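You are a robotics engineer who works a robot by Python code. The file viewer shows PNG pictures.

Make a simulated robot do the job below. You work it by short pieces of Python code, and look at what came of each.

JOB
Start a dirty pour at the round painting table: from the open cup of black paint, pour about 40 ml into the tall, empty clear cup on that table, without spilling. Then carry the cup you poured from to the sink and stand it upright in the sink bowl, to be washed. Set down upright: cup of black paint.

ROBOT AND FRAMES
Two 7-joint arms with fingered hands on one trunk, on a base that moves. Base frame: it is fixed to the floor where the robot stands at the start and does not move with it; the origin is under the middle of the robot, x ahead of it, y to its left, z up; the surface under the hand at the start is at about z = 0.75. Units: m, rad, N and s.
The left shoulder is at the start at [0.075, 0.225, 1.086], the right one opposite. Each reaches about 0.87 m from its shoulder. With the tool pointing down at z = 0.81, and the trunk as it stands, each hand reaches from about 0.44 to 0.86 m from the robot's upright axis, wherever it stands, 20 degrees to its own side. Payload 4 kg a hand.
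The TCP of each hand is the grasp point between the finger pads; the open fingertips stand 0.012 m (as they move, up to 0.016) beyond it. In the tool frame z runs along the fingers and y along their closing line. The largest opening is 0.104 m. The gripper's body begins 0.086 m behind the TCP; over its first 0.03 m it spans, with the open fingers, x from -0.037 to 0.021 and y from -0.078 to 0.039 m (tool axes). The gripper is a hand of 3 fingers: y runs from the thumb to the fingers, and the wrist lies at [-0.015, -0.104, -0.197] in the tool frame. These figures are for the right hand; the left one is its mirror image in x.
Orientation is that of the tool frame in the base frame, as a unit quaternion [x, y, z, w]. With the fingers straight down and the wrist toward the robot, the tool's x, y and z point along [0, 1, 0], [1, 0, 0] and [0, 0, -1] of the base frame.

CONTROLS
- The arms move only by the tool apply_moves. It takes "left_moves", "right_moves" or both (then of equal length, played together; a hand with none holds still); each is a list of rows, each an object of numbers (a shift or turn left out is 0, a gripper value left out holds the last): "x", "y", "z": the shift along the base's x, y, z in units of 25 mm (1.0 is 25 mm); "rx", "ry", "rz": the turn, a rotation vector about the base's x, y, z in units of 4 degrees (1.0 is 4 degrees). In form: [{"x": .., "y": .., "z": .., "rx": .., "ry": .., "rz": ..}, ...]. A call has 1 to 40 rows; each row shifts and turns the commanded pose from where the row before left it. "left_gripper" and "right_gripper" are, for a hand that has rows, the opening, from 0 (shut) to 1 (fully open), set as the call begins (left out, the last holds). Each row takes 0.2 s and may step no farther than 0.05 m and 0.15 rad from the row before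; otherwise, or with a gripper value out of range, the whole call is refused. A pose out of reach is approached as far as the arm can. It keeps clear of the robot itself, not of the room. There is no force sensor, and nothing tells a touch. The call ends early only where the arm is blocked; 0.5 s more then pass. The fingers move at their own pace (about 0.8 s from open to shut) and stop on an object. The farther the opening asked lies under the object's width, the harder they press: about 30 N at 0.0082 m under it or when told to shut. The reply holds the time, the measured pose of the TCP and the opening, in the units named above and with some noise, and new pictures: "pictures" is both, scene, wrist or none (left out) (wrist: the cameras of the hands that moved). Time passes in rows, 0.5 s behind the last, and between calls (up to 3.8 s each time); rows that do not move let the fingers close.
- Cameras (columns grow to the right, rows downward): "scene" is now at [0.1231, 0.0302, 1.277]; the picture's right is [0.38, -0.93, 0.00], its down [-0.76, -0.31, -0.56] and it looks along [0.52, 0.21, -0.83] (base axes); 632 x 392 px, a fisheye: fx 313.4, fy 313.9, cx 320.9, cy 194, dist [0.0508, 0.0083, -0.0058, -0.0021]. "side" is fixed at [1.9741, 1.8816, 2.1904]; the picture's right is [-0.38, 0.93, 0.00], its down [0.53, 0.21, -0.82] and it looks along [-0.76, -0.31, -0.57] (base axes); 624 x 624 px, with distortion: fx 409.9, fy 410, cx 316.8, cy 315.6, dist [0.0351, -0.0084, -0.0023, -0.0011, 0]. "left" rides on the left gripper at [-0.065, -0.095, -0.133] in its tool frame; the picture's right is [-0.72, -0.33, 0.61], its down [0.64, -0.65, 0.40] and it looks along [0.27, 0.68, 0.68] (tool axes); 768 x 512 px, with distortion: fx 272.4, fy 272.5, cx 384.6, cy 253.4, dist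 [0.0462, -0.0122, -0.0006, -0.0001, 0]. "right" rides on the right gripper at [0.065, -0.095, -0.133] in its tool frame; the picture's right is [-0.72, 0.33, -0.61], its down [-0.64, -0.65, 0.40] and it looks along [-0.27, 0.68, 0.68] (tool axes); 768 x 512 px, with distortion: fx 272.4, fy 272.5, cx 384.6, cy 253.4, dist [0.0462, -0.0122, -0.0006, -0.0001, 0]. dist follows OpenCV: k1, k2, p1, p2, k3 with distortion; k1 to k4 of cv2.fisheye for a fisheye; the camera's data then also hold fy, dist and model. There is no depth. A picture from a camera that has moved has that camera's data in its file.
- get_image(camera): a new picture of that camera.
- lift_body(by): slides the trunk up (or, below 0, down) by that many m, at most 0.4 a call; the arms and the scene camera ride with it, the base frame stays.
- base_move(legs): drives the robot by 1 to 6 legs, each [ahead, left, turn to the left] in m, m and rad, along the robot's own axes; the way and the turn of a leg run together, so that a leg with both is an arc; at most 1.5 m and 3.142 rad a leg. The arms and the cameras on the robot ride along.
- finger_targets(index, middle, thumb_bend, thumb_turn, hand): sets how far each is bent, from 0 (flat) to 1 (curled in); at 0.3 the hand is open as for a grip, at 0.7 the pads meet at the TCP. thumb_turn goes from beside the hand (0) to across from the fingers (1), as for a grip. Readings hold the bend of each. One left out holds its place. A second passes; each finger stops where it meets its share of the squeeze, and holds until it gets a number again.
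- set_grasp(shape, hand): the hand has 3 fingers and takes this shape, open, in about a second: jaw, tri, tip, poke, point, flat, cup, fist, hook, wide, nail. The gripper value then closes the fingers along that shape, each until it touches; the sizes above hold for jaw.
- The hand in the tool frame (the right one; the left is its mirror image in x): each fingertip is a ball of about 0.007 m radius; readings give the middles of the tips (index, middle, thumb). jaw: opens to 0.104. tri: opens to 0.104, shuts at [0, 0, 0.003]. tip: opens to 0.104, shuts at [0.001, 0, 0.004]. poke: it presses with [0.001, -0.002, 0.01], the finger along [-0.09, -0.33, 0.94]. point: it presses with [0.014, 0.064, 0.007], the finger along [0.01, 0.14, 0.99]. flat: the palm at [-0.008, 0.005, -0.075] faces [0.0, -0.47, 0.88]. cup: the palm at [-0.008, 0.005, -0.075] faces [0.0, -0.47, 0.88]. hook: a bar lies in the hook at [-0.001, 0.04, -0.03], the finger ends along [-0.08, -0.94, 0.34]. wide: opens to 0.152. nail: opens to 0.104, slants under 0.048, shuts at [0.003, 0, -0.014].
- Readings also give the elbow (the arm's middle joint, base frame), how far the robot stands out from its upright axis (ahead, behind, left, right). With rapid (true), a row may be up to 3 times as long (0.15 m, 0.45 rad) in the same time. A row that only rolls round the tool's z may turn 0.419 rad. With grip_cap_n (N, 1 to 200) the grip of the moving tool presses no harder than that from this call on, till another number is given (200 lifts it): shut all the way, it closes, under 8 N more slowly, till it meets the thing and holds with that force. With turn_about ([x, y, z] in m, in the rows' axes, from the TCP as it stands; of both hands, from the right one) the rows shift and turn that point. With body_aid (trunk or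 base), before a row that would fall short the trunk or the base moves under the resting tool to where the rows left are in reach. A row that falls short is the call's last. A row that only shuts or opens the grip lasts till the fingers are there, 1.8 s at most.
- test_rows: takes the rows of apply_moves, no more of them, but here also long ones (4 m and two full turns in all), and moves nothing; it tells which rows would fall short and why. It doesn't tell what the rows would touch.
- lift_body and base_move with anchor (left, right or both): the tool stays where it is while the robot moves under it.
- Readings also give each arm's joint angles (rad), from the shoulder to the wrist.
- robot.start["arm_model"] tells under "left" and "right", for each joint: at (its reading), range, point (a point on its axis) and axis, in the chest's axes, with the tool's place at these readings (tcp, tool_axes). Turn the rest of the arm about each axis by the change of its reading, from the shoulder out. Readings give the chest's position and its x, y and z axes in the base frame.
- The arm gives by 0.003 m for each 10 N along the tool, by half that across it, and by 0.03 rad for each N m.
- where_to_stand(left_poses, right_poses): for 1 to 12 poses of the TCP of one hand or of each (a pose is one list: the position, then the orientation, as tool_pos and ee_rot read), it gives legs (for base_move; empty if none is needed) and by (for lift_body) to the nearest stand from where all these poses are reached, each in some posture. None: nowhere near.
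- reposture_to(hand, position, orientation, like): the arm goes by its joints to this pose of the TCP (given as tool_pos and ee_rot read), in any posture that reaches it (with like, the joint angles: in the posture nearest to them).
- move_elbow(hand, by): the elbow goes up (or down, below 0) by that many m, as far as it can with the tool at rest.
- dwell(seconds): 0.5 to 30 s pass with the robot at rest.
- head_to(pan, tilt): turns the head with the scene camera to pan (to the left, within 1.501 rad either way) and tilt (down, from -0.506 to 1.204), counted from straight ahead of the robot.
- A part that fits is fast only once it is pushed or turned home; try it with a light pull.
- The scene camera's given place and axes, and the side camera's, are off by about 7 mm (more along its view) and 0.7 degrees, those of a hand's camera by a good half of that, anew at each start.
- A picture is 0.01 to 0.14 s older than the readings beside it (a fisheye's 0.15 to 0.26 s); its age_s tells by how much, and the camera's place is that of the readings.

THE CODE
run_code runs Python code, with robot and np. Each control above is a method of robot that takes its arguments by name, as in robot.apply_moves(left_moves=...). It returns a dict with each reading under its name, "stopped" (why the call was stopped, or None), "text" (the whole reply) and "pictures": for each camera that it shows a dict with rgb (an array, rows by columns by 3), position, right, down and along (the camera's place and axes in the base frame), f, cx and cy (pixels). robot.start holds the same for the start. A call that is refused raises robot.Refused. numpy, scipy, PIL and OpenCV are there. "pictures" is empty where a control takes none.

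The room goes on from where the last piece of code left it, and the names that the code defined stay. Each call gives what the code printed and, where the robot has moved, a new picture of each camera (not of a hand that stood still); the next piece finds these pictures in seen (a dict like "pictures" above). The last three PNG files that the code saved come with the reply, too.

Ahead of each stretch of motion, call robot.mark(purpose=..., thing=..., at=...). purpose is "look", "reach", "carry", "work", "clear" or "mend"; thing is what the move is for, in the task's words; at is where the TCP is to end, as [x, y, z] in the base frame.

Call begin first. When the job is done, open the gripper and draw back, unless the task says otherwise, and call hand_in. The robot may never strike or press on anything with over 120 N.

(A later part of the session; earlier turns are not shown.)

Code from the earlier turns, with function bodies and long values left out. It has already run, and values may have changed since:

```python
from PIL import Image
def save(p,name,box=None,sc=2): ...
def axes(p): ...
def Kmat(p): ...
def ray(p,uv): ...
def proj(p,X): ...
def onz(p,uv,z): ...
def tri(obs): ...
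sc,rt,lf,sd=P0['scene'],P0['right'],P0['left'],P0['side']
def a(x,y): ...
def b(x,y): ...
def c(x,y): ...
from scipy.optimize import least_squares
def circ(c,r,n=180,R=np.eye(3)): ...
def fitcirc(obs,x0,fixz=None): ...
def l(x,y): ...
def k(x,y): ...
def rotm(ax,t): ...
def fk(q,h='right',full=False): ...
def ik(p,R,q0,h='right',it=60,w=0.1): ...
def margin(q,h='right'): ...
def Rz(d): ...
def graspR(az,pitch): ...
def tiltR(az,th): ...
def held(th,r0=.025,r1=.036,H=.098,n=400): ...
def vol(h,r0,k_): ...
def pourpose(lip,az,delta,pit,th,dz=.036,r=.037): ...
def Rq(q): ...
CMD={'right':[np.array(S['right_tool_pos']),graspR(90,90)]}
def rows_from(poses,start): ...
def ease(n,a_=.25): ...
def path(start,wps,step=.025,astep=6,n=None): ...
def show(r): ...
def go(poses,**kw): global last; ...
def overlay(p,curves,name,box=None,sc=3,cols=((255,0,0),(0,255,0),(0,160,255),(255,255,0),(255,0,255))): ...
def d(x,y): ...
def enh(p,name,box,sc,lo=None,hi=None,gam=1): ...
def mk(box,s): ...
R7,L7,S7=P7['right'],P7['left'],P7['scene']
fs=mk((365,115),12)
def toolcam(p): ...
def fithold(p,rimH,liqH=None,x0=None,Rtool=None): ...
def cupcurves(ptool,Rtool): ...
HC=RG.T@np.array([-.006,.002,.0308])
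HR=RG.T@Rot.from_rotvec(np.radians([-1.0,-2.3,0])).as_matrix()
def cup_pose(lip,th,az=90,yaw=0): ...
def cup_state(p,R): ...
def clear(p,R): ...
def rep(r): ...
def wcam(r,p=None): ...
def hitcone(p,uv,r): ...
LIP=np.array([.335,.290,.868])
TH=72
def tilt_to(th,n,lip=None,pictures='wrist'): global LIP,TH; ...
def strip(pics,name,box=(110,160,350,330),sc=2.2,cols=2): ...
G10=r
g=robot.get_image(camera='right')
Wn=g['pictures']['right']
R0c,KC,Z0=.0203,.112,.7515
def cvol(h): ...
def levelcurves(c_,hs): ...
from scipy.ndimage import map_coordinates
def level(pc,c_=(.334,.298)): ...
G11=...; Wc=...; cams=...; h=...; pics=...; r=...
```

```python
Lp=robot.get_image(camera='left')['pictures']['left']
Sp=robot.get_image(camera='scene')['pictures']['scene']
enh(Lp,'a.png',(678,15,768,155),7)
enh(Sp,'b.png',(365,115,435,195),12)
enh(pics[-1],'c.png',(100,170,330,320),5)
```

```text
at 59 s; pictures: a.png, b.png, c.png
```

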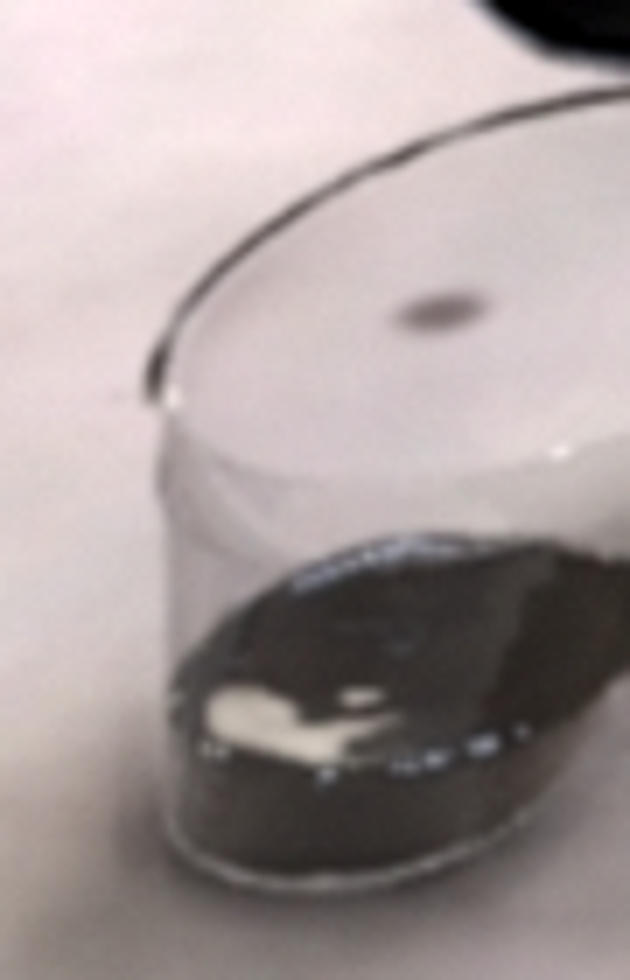

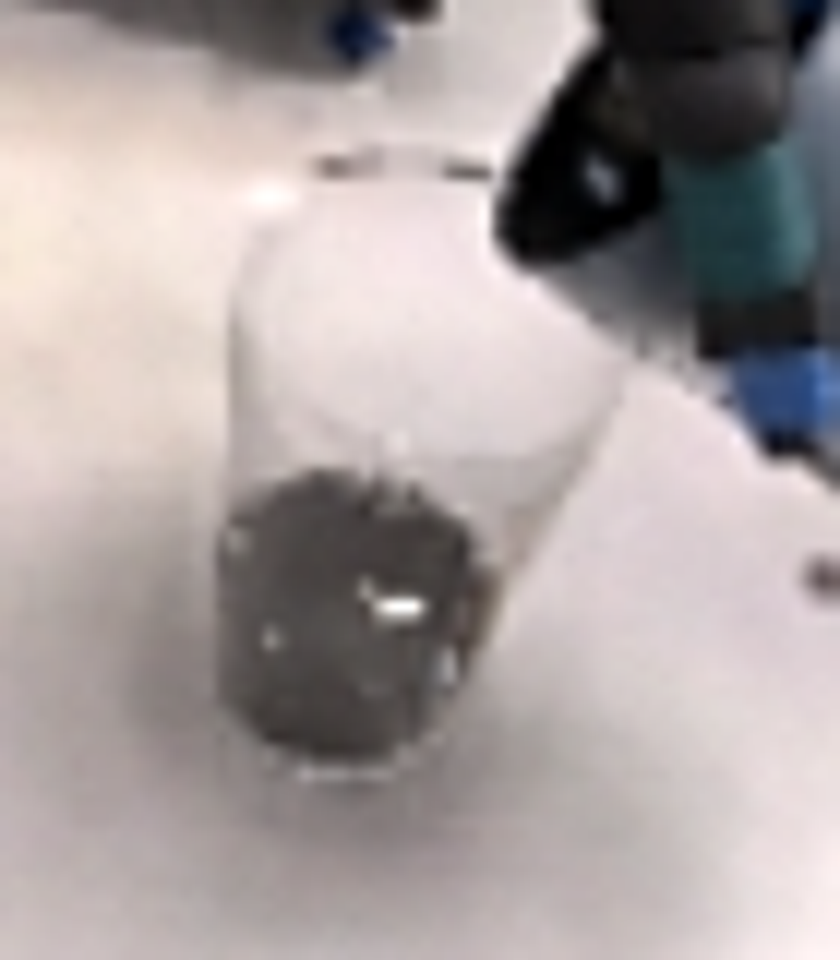

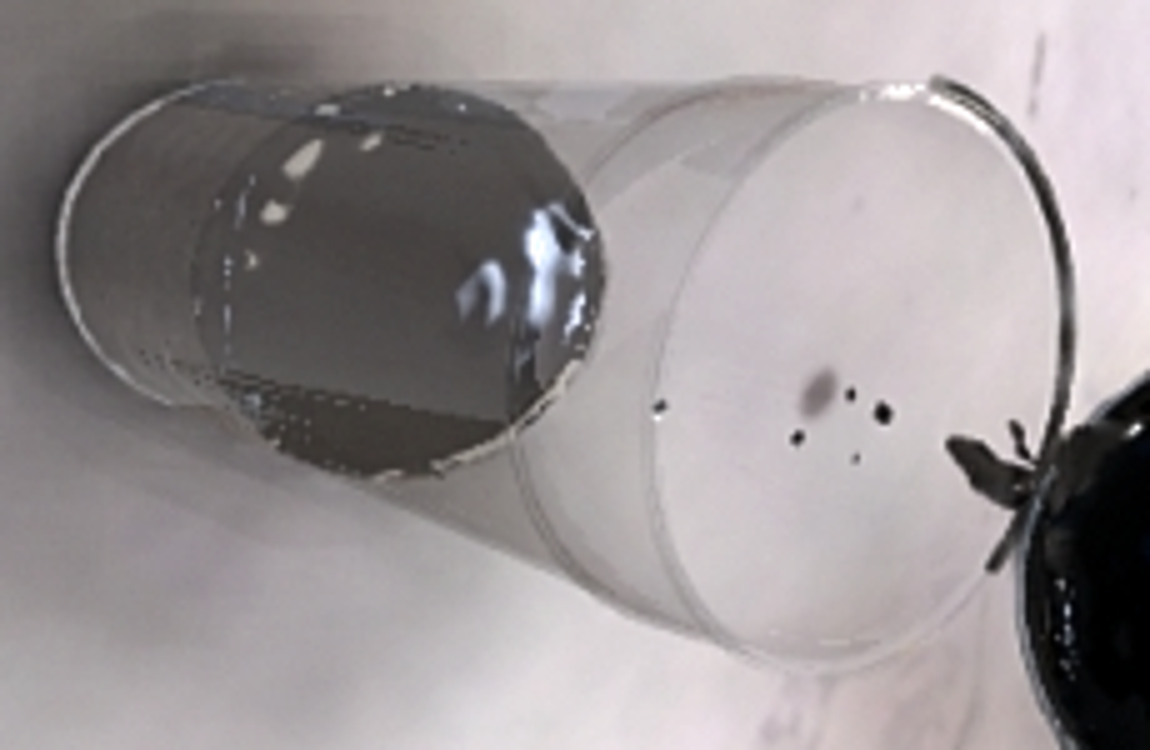

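```python
def depthfit(p,base,surf,rim=None,rb=.0214):
    def res(x):
        cx,cy,h=x
        o=list(np.linalg.norm(onz(p,np.array(base),.7505)[:,:2]-[cx,cy],axis=1)-rb)
        o+=list(np.linalg.norm(onz(p,np.array(surf),Z0+h)[:,:2]-[cx,cy],axis=1)-(R0c+KC*h))
        return np.array(o)
    r_=least_squares(res,[.335,.298,.026]);h=r_.x[2]
    print(r_.x,'rms',np.std(r_.fun).round(5),'ml',round(cvol(h),1),'free surf',fitcirc([(p,surf)],[.335,.298,.78,.023],Z0+h)[0])
f_=mk((678,15),7)
depthfit(Lp,f_([(168,830),(210,870),(300,887),(400,872),(480,845),(530,815)]),f_([(170,700),(200,650),(270,588),(350,548),(430,533),(540,540),(620,560),(215,755),(325,775),(420,768),(485,750)]))
depthfit(Sp,fs([(215,700),(255,755),(330,778),(390,768),(440,725)]),fs([(220,545),(255,490),(325,468),(410,485),(465,525),(497,585)]))
f_=mk((100,170),5)
depthfit(cams[-1],f_([(210,83),(150,108),(90,165),(58,240),(75,320),(120,378),(165,405)]),f_([(192,290),(205,225),(250,150),(320,100),(410,85),(490,102),(560,165),(603,250),(598,335),(545,408),(450,465),(350,475),(265,440),(210,370)]))
f_=mk((130,185),5)
depthfit(Wc,f_([(210,292),(160,340),(130,410),(145,480),(190,530),(250,558)]),f_([(195,400),(215,325),(280,262),(350,236),(430,236),(500,272),(555,335),(580,400),(560,470),(495,540),(420,575),(330,572),(250,530),(205,465)]))
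# paint left in the black cup
enh(Wc,'a.png',(295,225,455,375),6,0,90,.7)
```

```text
[0.339  0.2953 0.0279] rms 0.00052 ml 42.0 free surf [0.3389 0.2953 0.7794 0.0236]
[0.3434 0.3005 0.0305] rms 0.00045 ml 46.5 free surf [0.3424 0.3004 0.782  0.0245]
[0.3332 0.2988 0.027 ] rms 0.00087 ml 40.5 free surf [0.333  0.2991 0.7785 0.0241]
[0.3339 0.2988 0.0306] rms 0.00072 ml 46.7 free surf [0.3336 0.2991 0.7821 0.0242]
at 59 s; pictures: a.png
```

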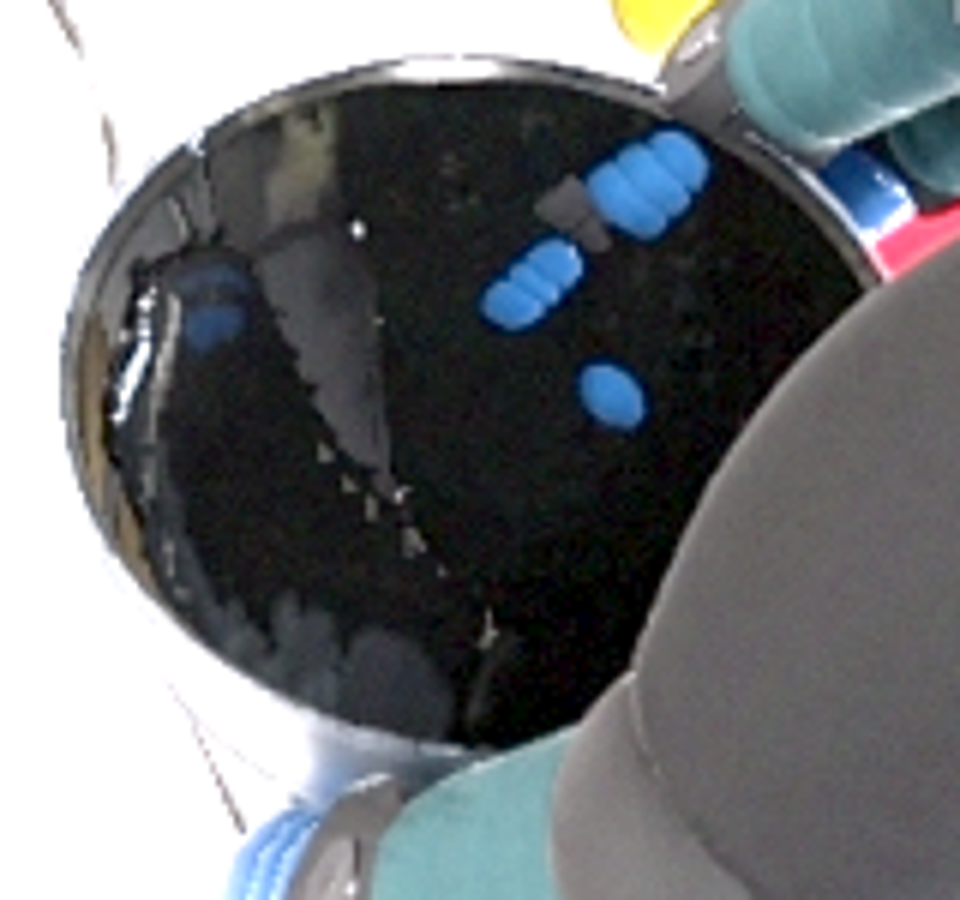

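```python
save(R7,'a.png',(0,0,130,200),5)
print('corner',tri([(R7,(50,11)),(sd,(400+212/4,380+766/4))]))
for lift in (0,.1,.2):
  for az in (70,90,105):
    for tgt in ((.68,0.),(.72,-.05),(.72,.05)):
        R=graspR(az,55);p=np.array([tgt[0],tgt[1],.80]);ch=np.array([0,0,1.079+lift])
        q,e=ik(p-ch,R,G11['right_joint angles'],it=80);pts=fk(q,full=True)[2]+ch
        print(lift,az,tgt,round(e,3),round(margin(q),2),'elb',pts[3].round(2),'wr',pts[5].round(2))
```

```text
corner (array([1.3148, 2.0295, 0.9178]), [0.0032, 0.0032])
0 70 (0.68, 0.0) 0.0 0.31 elb [ 0.38 -0.34  1.05] wr [ 0.54 -0.08  0.95]
0 70 (0.72, -0.05) 0.0 0.42 elb [ 0.37 -0.36  1.05] wr [ 0.58 -0.13  0.95]
0 70 (0.72, 0.05) 0.0 0.44 elb [ 0.4  -0.28  1.07] wr [ 0.58 -0.03  0.95]
0 90 (0.68, 0.0) 0.0 0.7 elb [ 0.37 -0.36  1.05] wr [ 0.58 -0.13  0.95]
0 90 (0.72, -0.05) 0.0 1.0 elb [ 0.38 -0.36  1.06] wr [ 0.62 -0.18  0.95]
0 90 (0.72, 0.05) 0.0 0.9 elb [ 0.4  -0.29  1.06] wr [ 0.62 -0.08  0.95]
0 105 (0.68, 0.0) 0.0 0.5 elb [ 0.37 -0.35  1.03] wr [ 0.61 -0.15  0.95]
0 105 (0.72, -0.05) 0.0 0.16 elb [ 0.37 -0.34  0.99] wr [ 0.65 -0.2   0.95]
0 105 (0.72, 0.05) 0.0 0.34 elb [ 0.39 -0.28  1.01] wr [ 0.65 -0.1   0.95]
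0.1 70 (0.68, 0.0) 0.0 0.1 elb [ 0.37 -0.32  1.08] wr [ 0.54 -0.08  0.95]
0.1 70 (0.72, -0.05) 0.0 0.23 elb [ 0.36 -0.34  1.07] wr [ 0.58 -0.13  0.95]
0.1 70 (0.72, 0.05) 0.0 0.26 elb [ 0.39 -0.25  1.1 ] wr [ 0.58 -0.03  0.95]
0.1 90 (0.68, 0.0) 0.0 0.58 elb [ 0.36 -0.33  1.07] wr [ 0.58 -0.13  0.95]
0.1 90 (0.72, -0.05) 0.0 0.83 elb [ 0.38 -0.33  1.11] wr [ 0.62 -0.18  0.95]
0.1 90 (0.72, 0.05) 0.0 0.81 elb [ 0.39 -0.26  1.1 ] wr [ 0.62 -0.08  0.95]
0.1 105 (0.68, 0.0) 0.0 0.24 elb [ 0.36 -0.32  1.05] wr [ 0.61 -0.15  0.95]
0.1 105 (0.72, -0.05) 0.059 0.03 elb [ 0.35 -0.29  1.03] wr [ 0.65 -0.2   0.95]
0.1 105 (0.72, 0.05) 0.018 0.03 elb [ 0.37 -0.23  1.05] wr [ 0.65 -0.1   0.95]
0.2 70 (0.68, 0.0) 0.044 0.03 elb [ 0.35 -0.28  1.12] wr [ 0.54 -0.08  0.95]
0.2 70 (0.72, -0.05) 0.0 0.1 elb [ 0.34 -0.29  1.1 ] wr [ 0.58 -0.13  0.95]
0.2 70 (0.72, 0.05) 0.0 0.17 elb [ 0.37 -0.19  1.14] wr [ 0.58 -0.03  0.95]
0.2 90 (0.68, 0.0) 0.0 0.71 elb [ 0.35 -0.28  1.12] wr [ 0.58 -0.13  0.95]
0.2 90 (0.72, -0.05) 0.0 0.34 elb [ 0.38 -0.24  1.16] wr [ 0.62 -0.18  0.95]
0.2 90 (0.72, 0.05) 0.003 0.15 elb [ 0.35 -0.15  1.12] wr [ 0.61 -0.08  0.95]
0.2 105 (0.68, 0.0) 0.0 0.28 elb [ 0.38 -0.22  1.17] wr [ 0.61 -0.15  0.95]
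0.2 105 (0.72, -0.05) 0.026 0.18 elb [ 0.38 -0.22  1.16] wr [ 0.63 -0.19  0.97]
0.2 105 (0.72, 0.05) 0.248 0.03 elb [ 0.35 -0.15  1.13] wr [ 0.62 -0.09  0.95]
at 59 s; pictures: a.png
```

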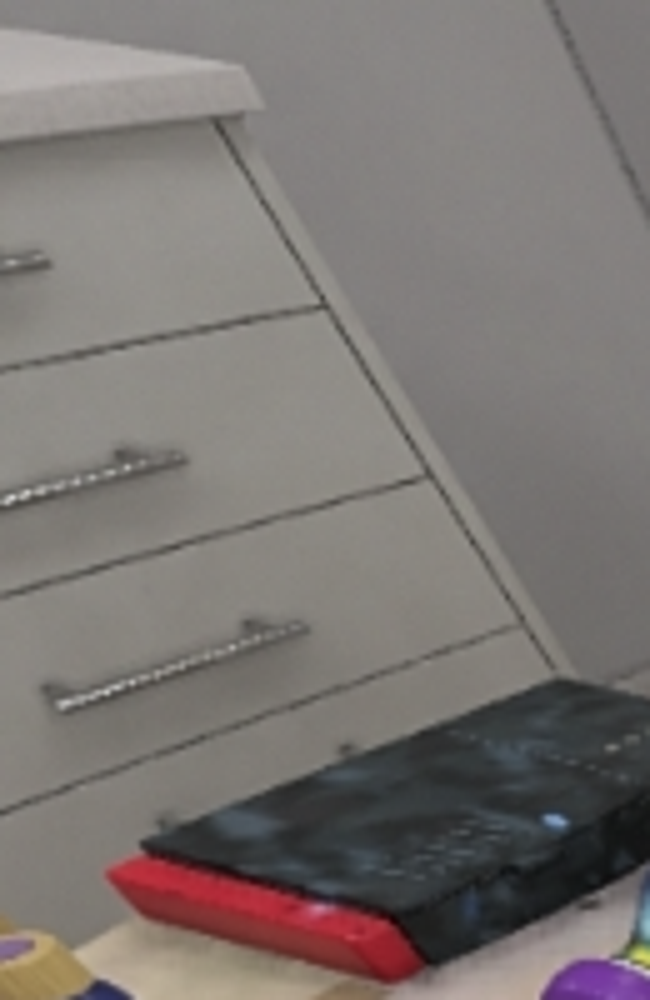

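```python
for n,uv in dict(tip=k(585,440),top=k(715,333),back=k(808,400)).items():
    D=ray(sd,uv);print(n,[ (sd['position']+D*(x-sd['position'][0])/D[0]).round(3) for x in (.15,.22,.3)])
up=cup_pose([.335,.24,.985],0)
ps=path(CMD['right'],[cup_pose([.335,.280,.905],42),up],step=.022,astep=5.5)
print(min(clear(*w) for w in ps),up[0],len(ps))
robot.mark(purpose="carry",thing="cup of black paint",at=up[0].tolist())
r=go(ps);rep(r)
robot.mark(purpose="carry",thing="cup of black paint",at=(up[0]+[0,0,.12]).tolist())
r=robot.lift_body(by=.12);print(r['text']);G12=r
```

```text
tip [array([0.15 , 2.359, 1.069]), array([0.22 , 2.341, 1.112]), array([0.3  , 2.32 , 1.161])]
top [array([0.15 , 2.431, 1.23 ]), array([0.22 , 2.41 , 1.267]), array([0.3  , 2.386, 1.309])]
back [array([0.15 , 2.536, 1.171]), array([0.22 , 2.511, 1.21 ]), array([0.3  , 2.482, 1.255])]
0.016131297216117547 [0.3398 0.2015 0.954 ] 14
{'stopped': None, 't': 63.1, 'right_tool_pos': [0.3405, 0.2011, 0.9528], 'right_ee_rot': [0.676, 0.668, 0.207, -0.231], 'right_finger_gap': 0.0598, 'right_joint angles': [1.497, 1.26, -1.412, 2.101, -1.972, 0.686, -1.485], 'right_elbow': [0.0758, -0.2015, 1.1591], 'chest position': [-0.217, 0.2557, 1.0766], 'robot x, y, heading': [-0.2188, 0.256, -0.003]}
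err pos [ 0.0007 -0.0004 -0.0012] rot deg [ 0.1    -0.2493 -0.0376]
lip, tilt (array([0.3013, 0.1887, 0.9837]), np.float64(0.26863786660700645)) clear 0.052880567157237615 [[0.0069, 0.0344, 0.0067], [-0.0117, 0.0321, 0.0058], [0.0001, -0.0402, 0.0033]]
t: 65.5
left_tool_pos: [0.2389, 0.6598, 1.1562]
left_ee_rot: [0.708, 0.706, -0.001, 0.0]
left_finger_gap: 0.1035
left_shape: jaw
left_bend: [0.3, 0.3, 0.3, 0.97]
left_fingertips: [[-0.0051, 0.0571, 0.0023], [0.0113, 0.0594, 0.0037], [-0.0003, -0.0584, 0.0017]]
left_joint angles: [0.257, 1.3, 0.459, 2.093, 1.342, -1.745, 0.454]
left_elbow: [-0.0768, 0.7859, 1.1386]
right_tool_pos: [0.3407, 0.2013, 1.073]
right_ee_rot: [0.676, 0.668, 0.207, -0.231]
right_finger_gap: 0.0598
right_shape: fingers
right_bend: [0.47, 0.49, 0.44, 0.99]
right_fingertips: [[0.0069, 0.0344, 0.0067], [-0.0117, 0.0321, 0.0058], [0.0001, -0.0402, 0.0033]]
right_joint angles: [1.496, 1.258, -1.414, 2.101, -1.976, 0.684, -1.484]
right_elbow: [0.0753, -0.2017, 1.2773]
trunk travel left (down, up): [-0.614, 0.326]
robot x, y, heading: [-0.2188, 0.256, -0.003]
stands out: [0.627, 0.329, 0.609, 0.527]
chest position: [-0.2162, 0.2552, 1.1983]
chest axes: [[1.0, -0.0018, -0.0025], [0.0018, 1.0, -0.0009], [0.0025, 0.0009, 1.0]]
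head pan, tilt: [0.389, 0.97]
at 66 s; pictures: scene, right, left, side
```

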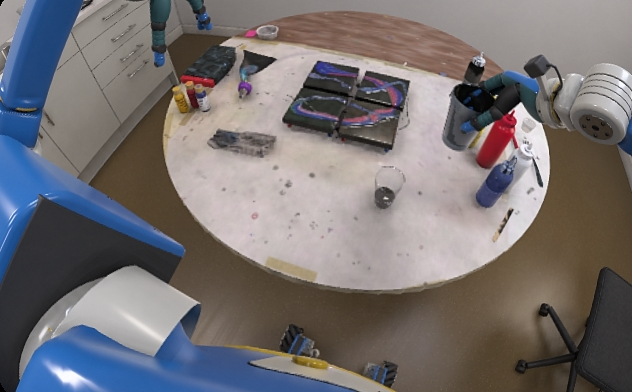

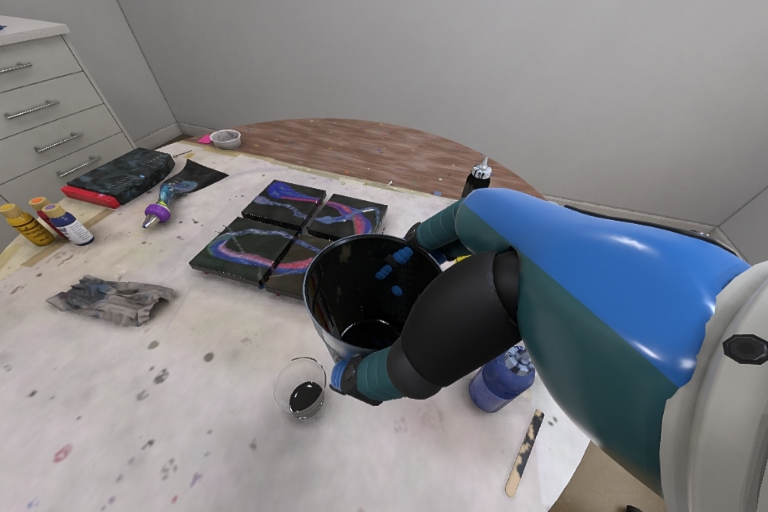

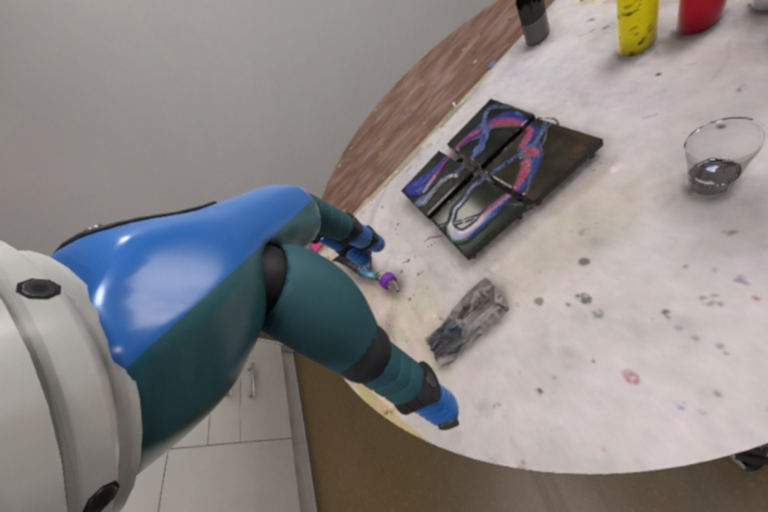

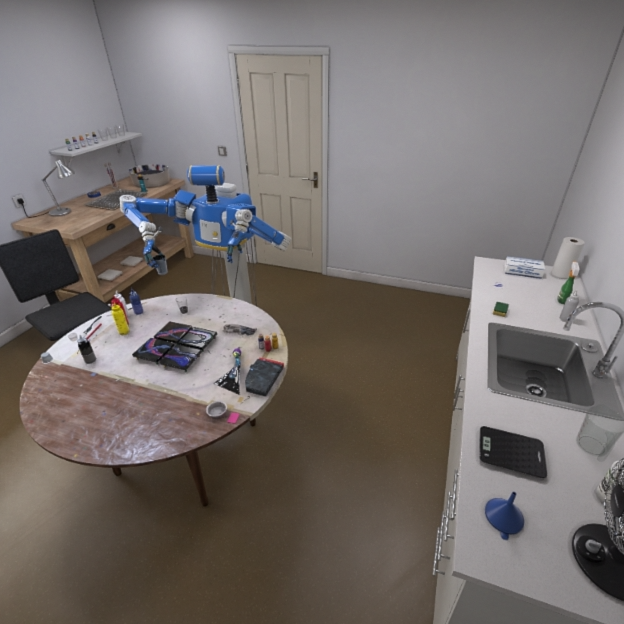

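```python
P12=dict(seen)
enh(P12['right'],'a.png',(295,225,455,375),6,0,90,.7)
def ringat(dep): 
    return circ(HC-dep*HR[:,2],.0363-.094*dep,60,HR)
tc=toolcam(P12['right']);tc['rgb']=(255*np.clip(np.asarray(tc['rgb'])/110.,0,1)**.7).astype(np.uint8)
overlay(tc,[ringat(.0717),ringat(.085),ringat(.09),ringat(.095)],'a.png',(310,280,430,370),8)
save(P12['scene'],'b.png',(340,70,520,240),5)
def leg(a0,a1):
    th=a1[2]-a0[2];d=np.array(a1[:2])-a0[:2];c_,s_=np.cos(a0[2]),np.sin(a0[2]);d=np.array([c_*d[0]+s_*d[1],-s_*d[0]+c_*d[1]])
    V=np.array([[np.sin(th),-(1-np.cos(th))],[1-np.cos(th),np.sin(th)]])/th if abs(th)>1e-6 else np.eye(2)
    return [*np.linalg.solve(V,d).tolist(),float(th)]
def sim(a0,legs):
    a_=np.array(a0,float);out=[]
    for l_ in legs:
        for i in range(100):
            c_,s_=np.cos(a_[2]+l_[2]/200),np.sin(a_[2]+l_[2]/200);a_=a_+np.array([c_*l_[0]-s_*l_[1],s_*l_[0]+c_*l_[1],l_[2]])/100;out.append(a_)
    return np.array(out)
A0=np.array([-.217,.2555,.001]);A1=np.array([-.33,.80,np.radians(62)]);A2=np.array([.09,1.55,np.radians(93)])
legs=[leg(A0,A1),leg(A1,A2)];print(legs);tr=sim(A0,legs)
print(tr[::20],tr[-1],'min to table edge',(np.hypot(tr[:,0]-.735,tr[:,1]-.485)-.665).min())
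```

```text
[[0.19310860193023807, 0.5512931808934574, 1.0811041362364844], [0.8332530289229478, -0.2507620824953938, 0.5410520681182422]]
[[-0.2151  0.261   0.0118]
 [-0.19    0.3749  0.228 ]
 [-0.1899  0.4915  0.4443]
 [-0.2148  0.6054  0.6605]
 [-0.2636  0.7113  0.8767]
 [-0.3239  0.8062  1.0875]
 [-0.209   0.9368  1.1957]
 [-0.1089  1.0791  1.3039]
 [-0.0247  1.2313  1.4121]
 [ 0.0425  1.3917  1.5204]] [0.09   1.55   1.6232] min to table edge 0.25770702220709685
at 66 s; pictures: a.png, b.png
```

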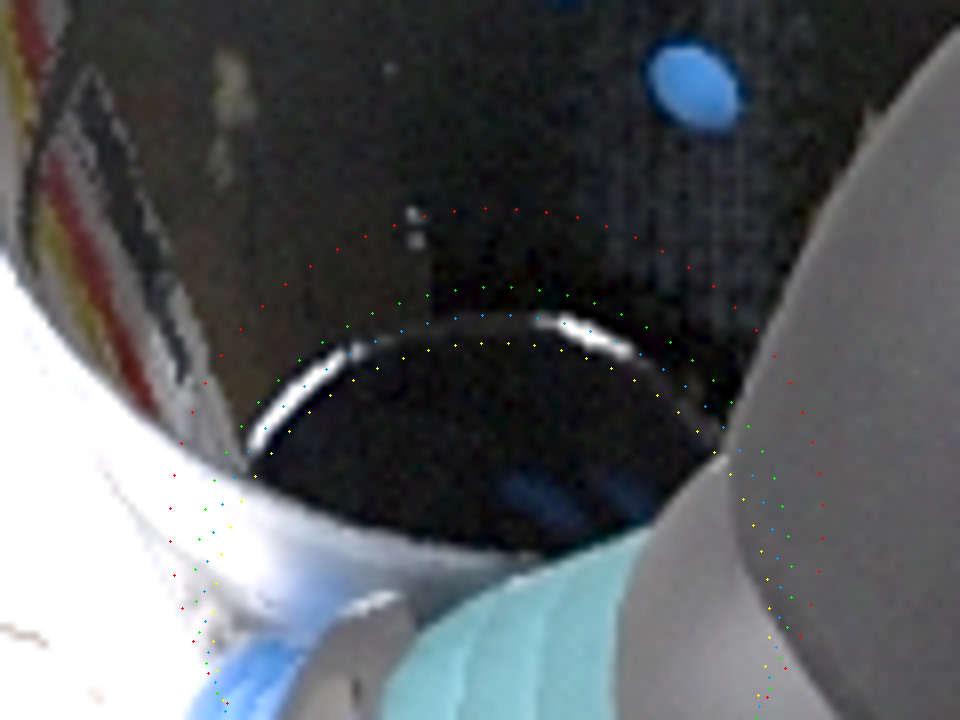

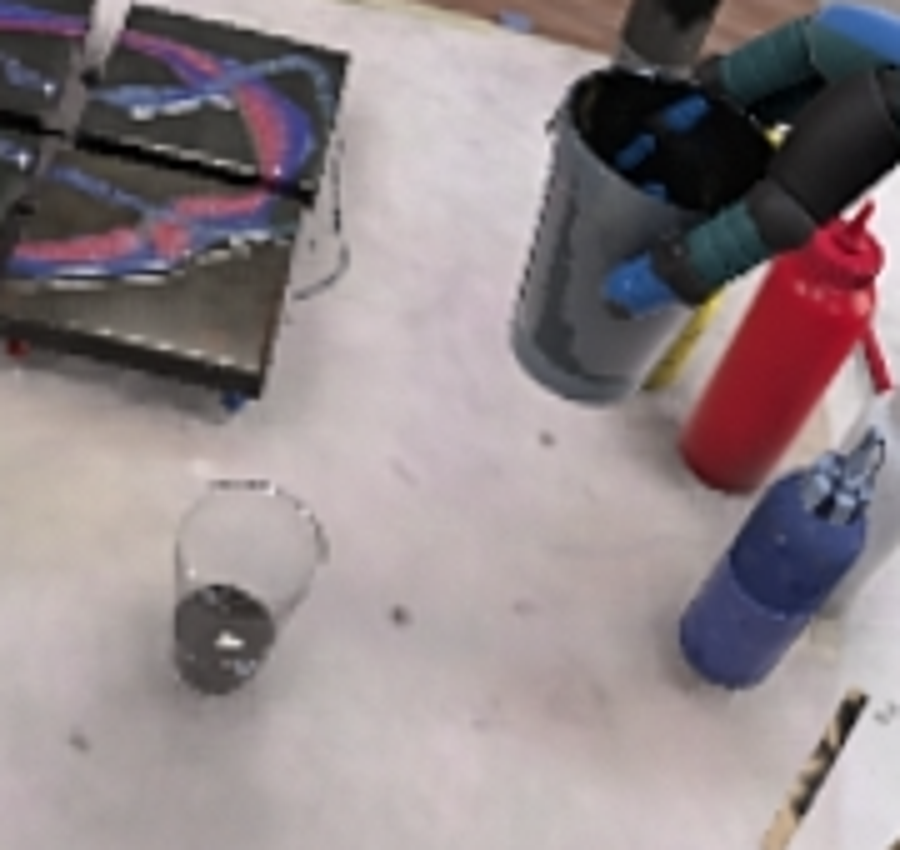

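```python
A1=np.array([-.37,.80,np.radians(58)])
legs=[leg(A0,A1),leg(A1,A2)];tr=sim(A0,legs);print(legs,(np.hypot(tr[:,0]-.735,tr[:,1]-.485)-.665).min())
robot.mark(purpose="carry",thing="cup of black paint",at=[0.115,2.11,1.073])
r=robot.base_move(legs=legs);print(r['text']);G13=r
```

```text
[[0.13616590553615898, 0.5745116861804105, 1.0112909661567113], [0.8545097697412557, -0.2616115644660268, 0.6108652381980153]] 0.27438839288096994
t: 74.7
left_tool_pos: [-0.2729, 1.9987, 1.1577]
left_ee_rot: [-0.005, 1.0, -0.001, 0.001]
left_finger_gap: 0.1035
left_shape: jaw
left_bend: [0.3, 0.3, 0.3, 0.97]
left_fingertips: [[-0.0051, 0.0571, 0.0023], [0.0113, 0.0594, 0.0037], [-0.0003, -0.0584, 0.0017]]
left_joint angles: [0.257, 1.302, 0.461, 2.091, 1.342, -1.747, 0.452]
left_elbow: [-0.3933, 1.6834, 1.1372]
right_tool_pos: [0.1865, 2.1073, 1.0749]
right_ee_rot: [-0.002, 0.95, -0.019, -0.31]
right_finger_gap: 0.0598
right_shape: fingers
right_bend: [0.47, 0.49, 0.44, 0.99]
right_fingertips: [[0.0069, 0.0344, 0.0067], [-0.0117, 0.0321, 0.0058], [0.0002, -0.0391, 0.0042]]
right_joint angles: [1.497, 1.26, -1.414, 2.103, -1.974, 0.686, -1.484]
right_elbow: [0.5922, 1.8542, 1.2773]
trunk travel left (down, up): [-0.613, 0.327]
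robot x, y, heading: [0.1386, 1.5485, 1.579]
stands out: [0.625, 0.342, 0.608, 0.527]
chest position: [0.1392, 1.5502, 1.1967]
chest axes: [[-0.013, 0.9999, -0.0015], [-0.9999, -0.013, -0.0007], [-0.0007, 0.0015, 1.0]]
head pan, tilt: [0.389, 0.97]
cut short: leg 1
at 75 s; pictures: scene, right, left, side
```

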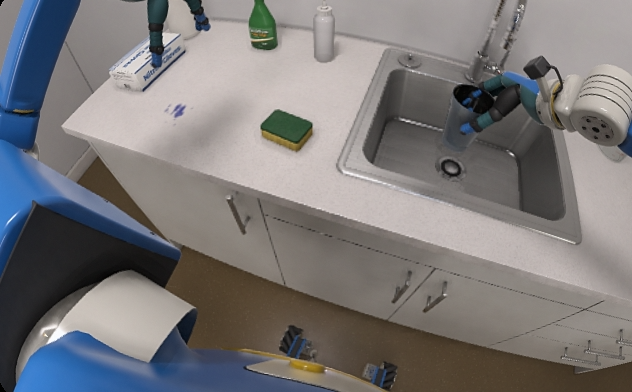

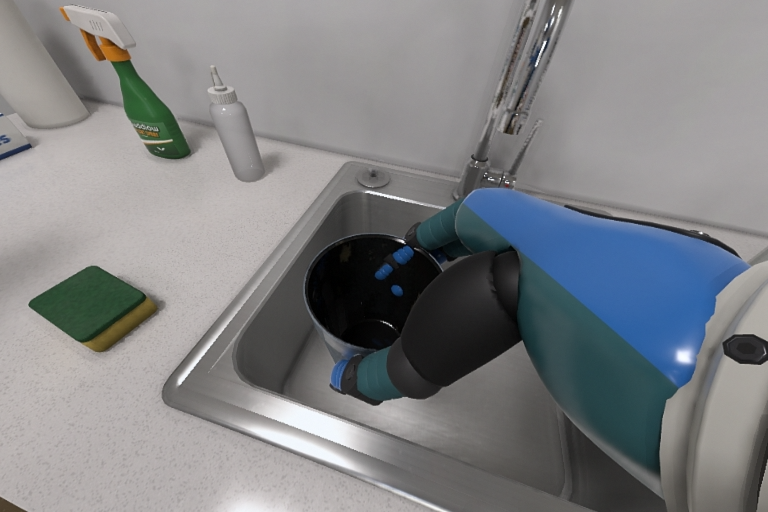

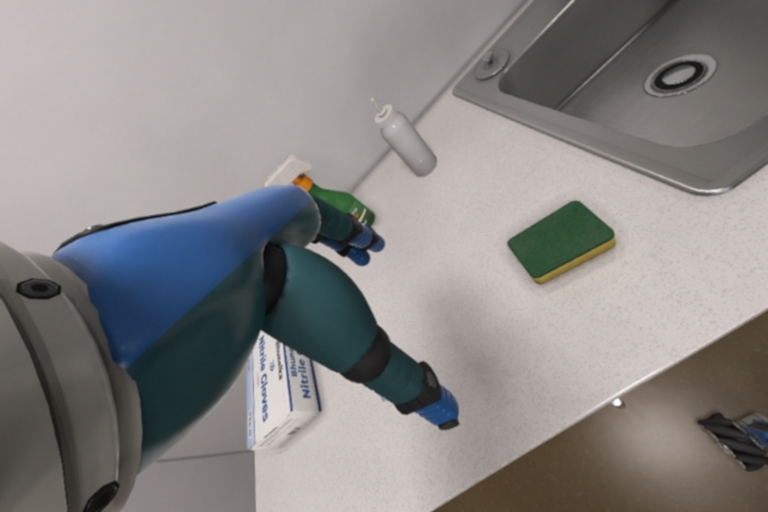

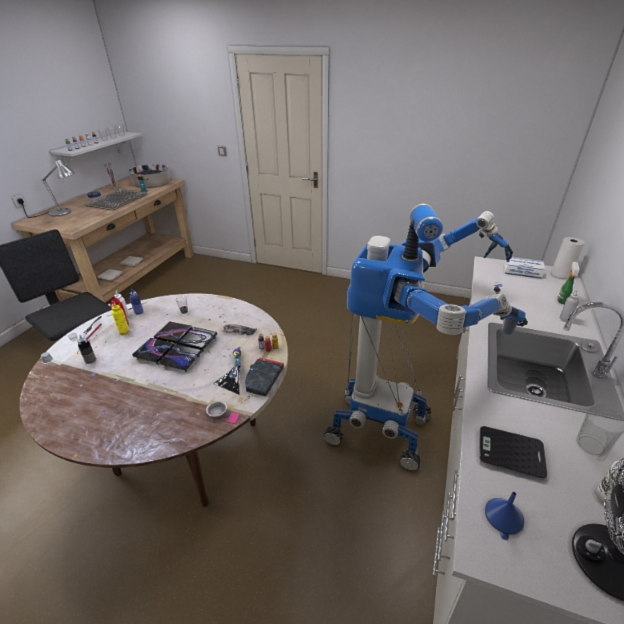

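```python
print(r['stopped'],{k_:v for k_,v in r.items() if 'cut' in k_})
P13=dict(seen);R13,L13,S13,D13=wcam(G13,P13['right']),P13['left'],P13['scene'],P13['side']
a_=np.asarray(P12['side']['rgb'])[280:510,10:300].astype(float);b_=np.asarray(D13['rgb'])[280:510,10:300].astype(float)
Image.fromarray(np.hstack([b_,np.clip(np.abs(a_-b_)*4,0,255)]).astype(np.uint8)).resize((1160,460)).save('a.png')
save(S13,'b.png',(325,0,605,260),4)
save(L13,'c.png',(440,0,768,210),3.5)
```

```text
None {'cut short': 'leg 1'}
at 75 s; pictures: a.png, b.png, c.png
```

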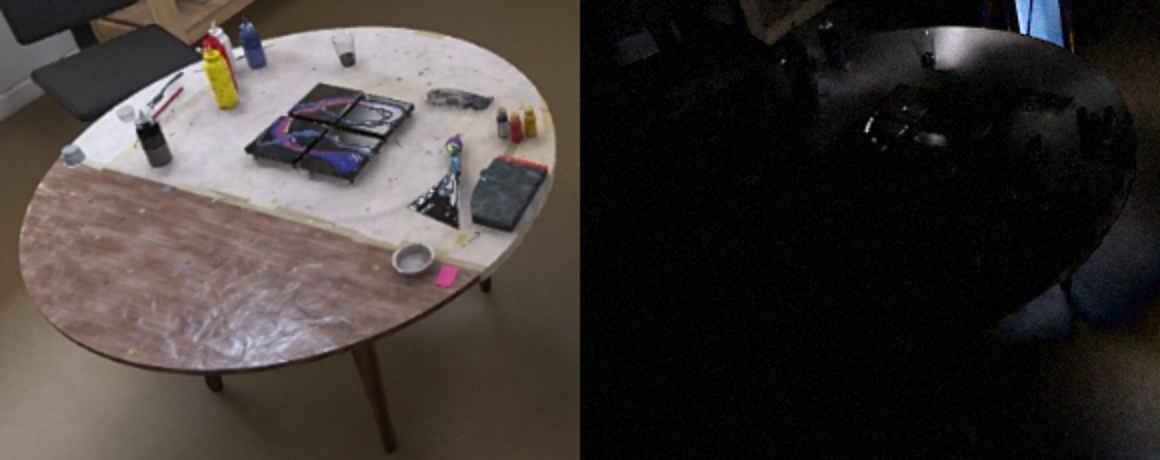

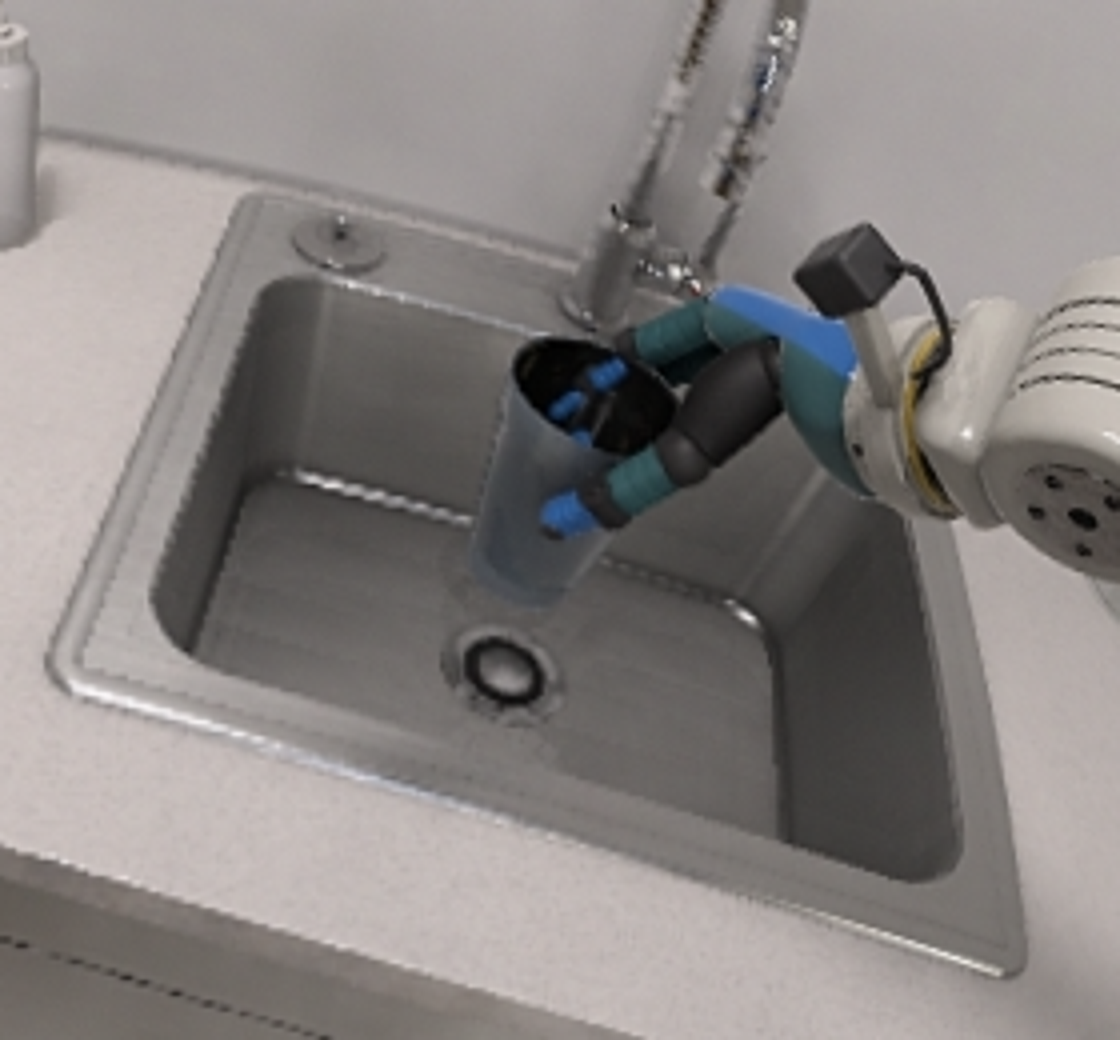

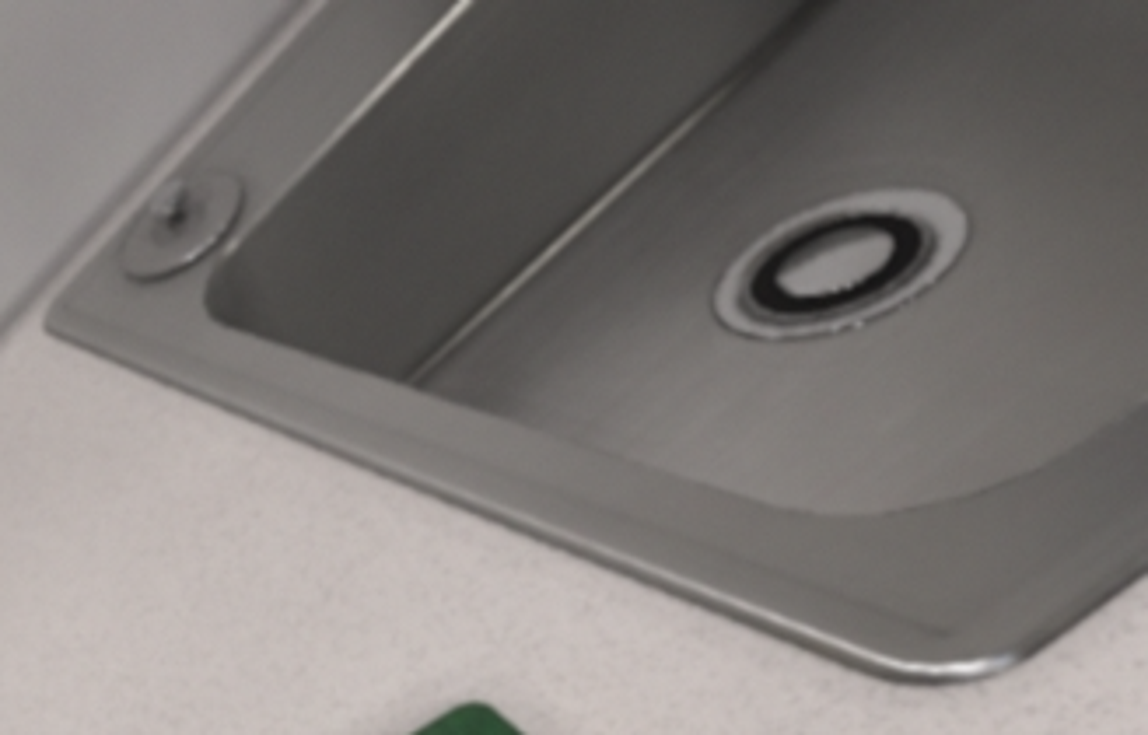

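```python
fS=mk((325,0),4);fL=mk((440,0),3.5);fD=mk((420,220),4)
drS=fS([(443,660),(460,630),(500,622),(545,642),(566,685),(550,718),(510,724),(465,700)])
drL=fL([(712,300),(745,250),(820,205),(900,188),(955,200),(968,235),(930,285),(855,325),(780,340),(730,330)])
drD=fD([(424,672),(440,657),(470,657),(497,672),(507,695),(490,710),(455,707),(432,692)])
print('drain S+L',fitcirc([(S13,drS),(L13,drL)],[.22,2.33,.74,.045]))
print('drain L+D',fitcirc([(sd,drD),(L13,drL)],[.22,2.33,.74,.045]))
print('drain all',fitcirc([(S13,drS),(sd,drD),(L13,drL)],[.22,2.33,.74,.045]))
print('plug',tri([(S13,fS([(341,232)])[0]),(L13,fL([(180,212)])[0]),(R13,(373,176))]),tri([(L13,fL([(180,212)])[0]),(R13,(373,176))]))
print('sink corner',tri([(L13,fL([(950,685)])[0]),(R13,(164,398))]))
print('sponge',tri([(L13,(577,201)),(R13,(146,295))]),tri([(L13,(508,242)),(R13,(93,266))]))
print('spout tip',tri([(S13,fS([(722,190)])[0]),(R13,(509,130)),(sd,k(585,440))]))
zr=.918
print('rim S',onz(S13,np.array(fS([(258,295),(200,450),(152,590),(190,655),(400,725),(700,830),(900,882),(960,850),(935,650),(300,277),(500,325)])),zr))
print('rim R',onz(R13,np.array([(234,360),(250,385),(330,412),(450,455),(540,490),(260,305),(335,205),(355,193),(440,207)],float),zr))
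print('floor S',onz(S13,np.array(fS([(200,640),(250,490),(300,478),(460,520),(735,607),(775,660),(785,830)])),.745))
print('floor R',onz(R13,np.array([(284,392),(305,340),(560,420),(568,490)],float),.745))
```

```text
drain S+L (array([0.2356, 2.2961, 0.7507, 0.0454]), np.float64(0.001039319589143412))
drain L+D (array([0.2353, 2.3096, 0.7489, 0.0473]), np.float64(0.008707075521991653))
drain all (array([0.2354, 2.3064, 0.7476, 0.0471]), np.float64(0.008335549897560796))
plug (array([0.0382, 2.4772, 0.9318]), [0.0042, 0.0019, 0.0055]) (array([0.0397, 2.478 , 0.9293]), [0.0035, 0.0035])
sink corner (array([-0.0054,  2.033 ,  0.9099]), [0.0044, 0.0044])
sponge (array([-0.0903,  2.103 ,  0.9423]), [0.0012, 0.0012]) (array([-0.1788,  2.1119,  0.9445]), [0.0021, 0.0021])
spout tip (array([0.2396, 2.3334, 1.1147]), [0.0035, 0.0048, 0.0083])
rim S [[-0.0023  2.3961  0.918 ]
 [ 0.0071  2.2239  0.918 ]
 [ 0.0159  2.1076  0.918 ]
 [ 0.047   2.0737  0.918 ]
 [ 0.1556  2.074   0.918 ]
 [ 0.3151  2.0749  0.918 ]
 [ 0.4326  2.0892  0.918 ]
 [ 0.4732  2.1256  0.918 ]
 [ 0.4682  2.2736  0.918 ]
 [ 0.0187  2.4323  0.918 ]
 [ 0.1592  2.4464  0.918 ]]
rim R [[0.037  2.0807 0.918 ]
 [0.0692 2.0659 0.918 ]
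 [0.1563 2.0724 0.918 ]
 [0.2735 2.0809 0.918 ]
 [0.3504 2.0852 0.918 ]
 [0.0187 2.1472 0.918 ]
 [0.0088 2.3693 0.918 ]
 [0.026  2.4185 0.918 ]
 [0.1868 2.4442 0.918 ]]
floor S [[0.0268 2.2369 0.745 ]
 [0.0185 2.3982 0.745 ]
 [0.051  2.4289 0.745 ]
 [0.1793 2.4394 0.745 ]
 [0.4103 2.4513 0.745 ]
 [0.4456 2.4092 0.745 ]
 [0.4558 2.2494 0.745 ]]
floor R [[0.043  2.1028 0.745 ]
 [0.0273 2.1891 0.745 ]
 [0.4606 2.2229 0.745 ]
 [0.4635 2.1372 0.745 ]]
at 75 s; pictures: none, as the robot has not moved
```

```python
CMD['right']=[np.array(G13['right_tool_pos']),Rq(G13['right_ee_rot'])]
print(cup_state(*CMD['right']))
def upR(yaw): return Rz(yaw)@HR.T
PS=np.array([.125,2.255,.82])
wps=[([.15,2.195,1.01],upR(94)),([.128,2.245,.915],upR(97)),(PS+[0,0,.028],upR(98))]
ps=path(CMD['right'],wps,step=.022)
t=robot.test_rows(right_moves=rows_from(ps+[(PS-[0,0,.01],upR(98))],CMD['right']));print(t['text'])
Rch=np.array(G13['chest axes']).T;pch=np.array(G13['chest position']);q=np.array(G13['right_joint angles'])
for p,R in ps+[(PS,upR(98))]:
    q,e=ik(Rch.T@(p-pch),Rch.T@R,q,it=10,w=0.);pts=fk(q,full=True)[2]@Rch.T+pch
    print(p.round(3),round(e,4),round(margin(q),2),'elb',pts[3].round(3),'wr',pts[5].round(3))
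```

```text
(array([0.2031, 2.07  , 1.1057]), np.float64(0.3398802594797448))
every row is in reach
right fingertips at the last pose, as now bent (base frame): [[0.11, 2.288, 0.806], [0.127, 2.289, 0.797], [0.128, 2.216, 0.807]]
[0.184 2.112 1.073] 0.0 0.44 elb [0.589 1.856 1.276] wr [0.315 2.016 1.226]
[0.181 2.122 1.068] 0.0 0.48 elb [0.584 1.863 1.273] wr [0.311 2.026 1.222]
[0.175 2.135 1.06 ] 0.0 0.54 elb [0.575 1.873 1.268] wr [0.306 2.04  1.215]
[0.168 2.152 1.05 ] 0.0 0.61 elb [0.564 1.884 1.261] wr [0.3   2.058 1.204]
[0.162 2.168 1.037] 0.0 0.69 elb [0.553 1.894 1.254] wr [0.295 2.076 1.192]
[0.156 2.182 1.024] 0.0 0.77 elb [0.542 1.904 1.245] wr [0.289 2.091 1.179]
[0.15  2.195 1.01 ] 0.0 0.84 elb [0.531 1.912 1.237] wr [0.285 2.106 1.165]
[0.145 2.207 0.995] 0.0 0.91 elb [0.52  1.919 1.227] wr [0.28  2.119 1.149]
[0.14  2.218 0.977] 0.0 0.99 elb [0.508 1.926 1.216] wr [0.276 2.132 1.132]
[0.135 2.229 0.959] 0.0 1.05 elb [0.496 1.931 1.203] wr [0.272 2.144 1.114]
[0.131 2.237 0.939] 0.0 0.96 elb [0.485 1.936 1.19 ] wr [0.269 2.154 1.094]
[0.128 2.244 0.92 ] 0.0 0.88 elb [0.475 1.938 1.176] wr [0.267 2.162 1.075]
[0.127 2.248 0.9  ] 0.0 0.8 elb [0.467 1.939 1.162] wr [0.267 2.167 1.055]
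[0.126 2.252 0.88 ] 0.0 0.71 elb [0.458 1.939 1.147] wr [0.266 2.171 1.035]
[0.125 2.254 0.865] 0.0 0.64 elb [0.452 1.939 1.134] wr [0.266 2.174 1.019]
[0.125 2.255 0.854] 0.0 0.59 elb [0.447 1.938 1.126] wr [0.266 2.175 1.009]
[0.125 2.255 0.848] 0.0 0.57 elb [0.445 1.937 1.121] wr [0.266 2.176 1.003]
[0.125 2.255 0.82 ] 0.0 0.46 elb [0.435 1.933 1.101] wr [0.266 2.176 0.975]
at 80 s; pictures: scene, side
```

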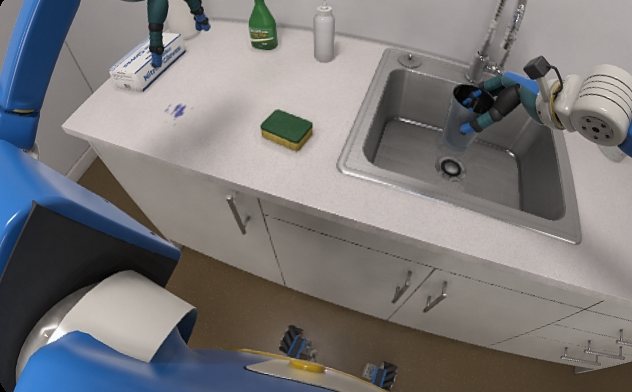

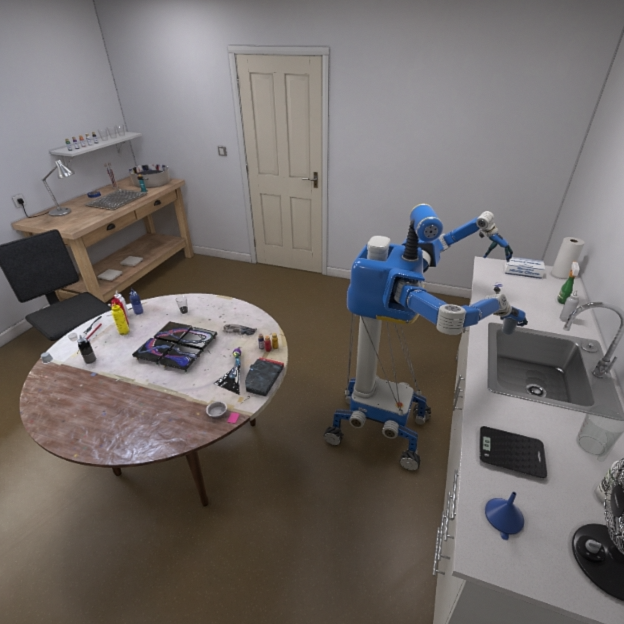

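```python
robot.mark(purpose="carry",thing="cup of black paint",at=PS.tolist())
r=go(ps,pictures='both');rep(r);G14=r
L14=robot.get_image(camera='left')['pictures']['left']
save(r['pictures']['scene'],'a.png',(325,40,605,260),4)
save(L14,'b.png',(540,0,768,210),4.5)
```

```text
{'stopped': None, 't': 85.3, 'right_tool_pos': [0.1237, 2.2564, 0.8445], 'right_ee_rot': [-0.058, 0.949, -0.041, -0.309], 'right_finger_gap': 0.0596, 'right_joint angles': [1.189, 0.574, -1.449, 1.063, -1.52, 0.363, -2.423], 'right_elbow': [0.4459, 1.9385, 1.1191], 'chest position': [0.1388, 1.5504, 1.2015], 'robot x, y, heading': [0.1385, 1.5483, 1.579]}
err pos [-0.0013  0.0014 -0.0035] rot deg [-0.1342  0.2174 -0.2486]
lip, tilt (array([0.1545, 2.2709, 0.8754]), np.float64(0.2555167102876471)) clear 1.8941836263412941 [[0.0069, 0.0344, 0.0067], [-0.0117, 0.0321, 0.0058], [0.0002, -0.0391, 0.0042]]
at 87 s; pictures: scene, right, side, a.png, b.png
```

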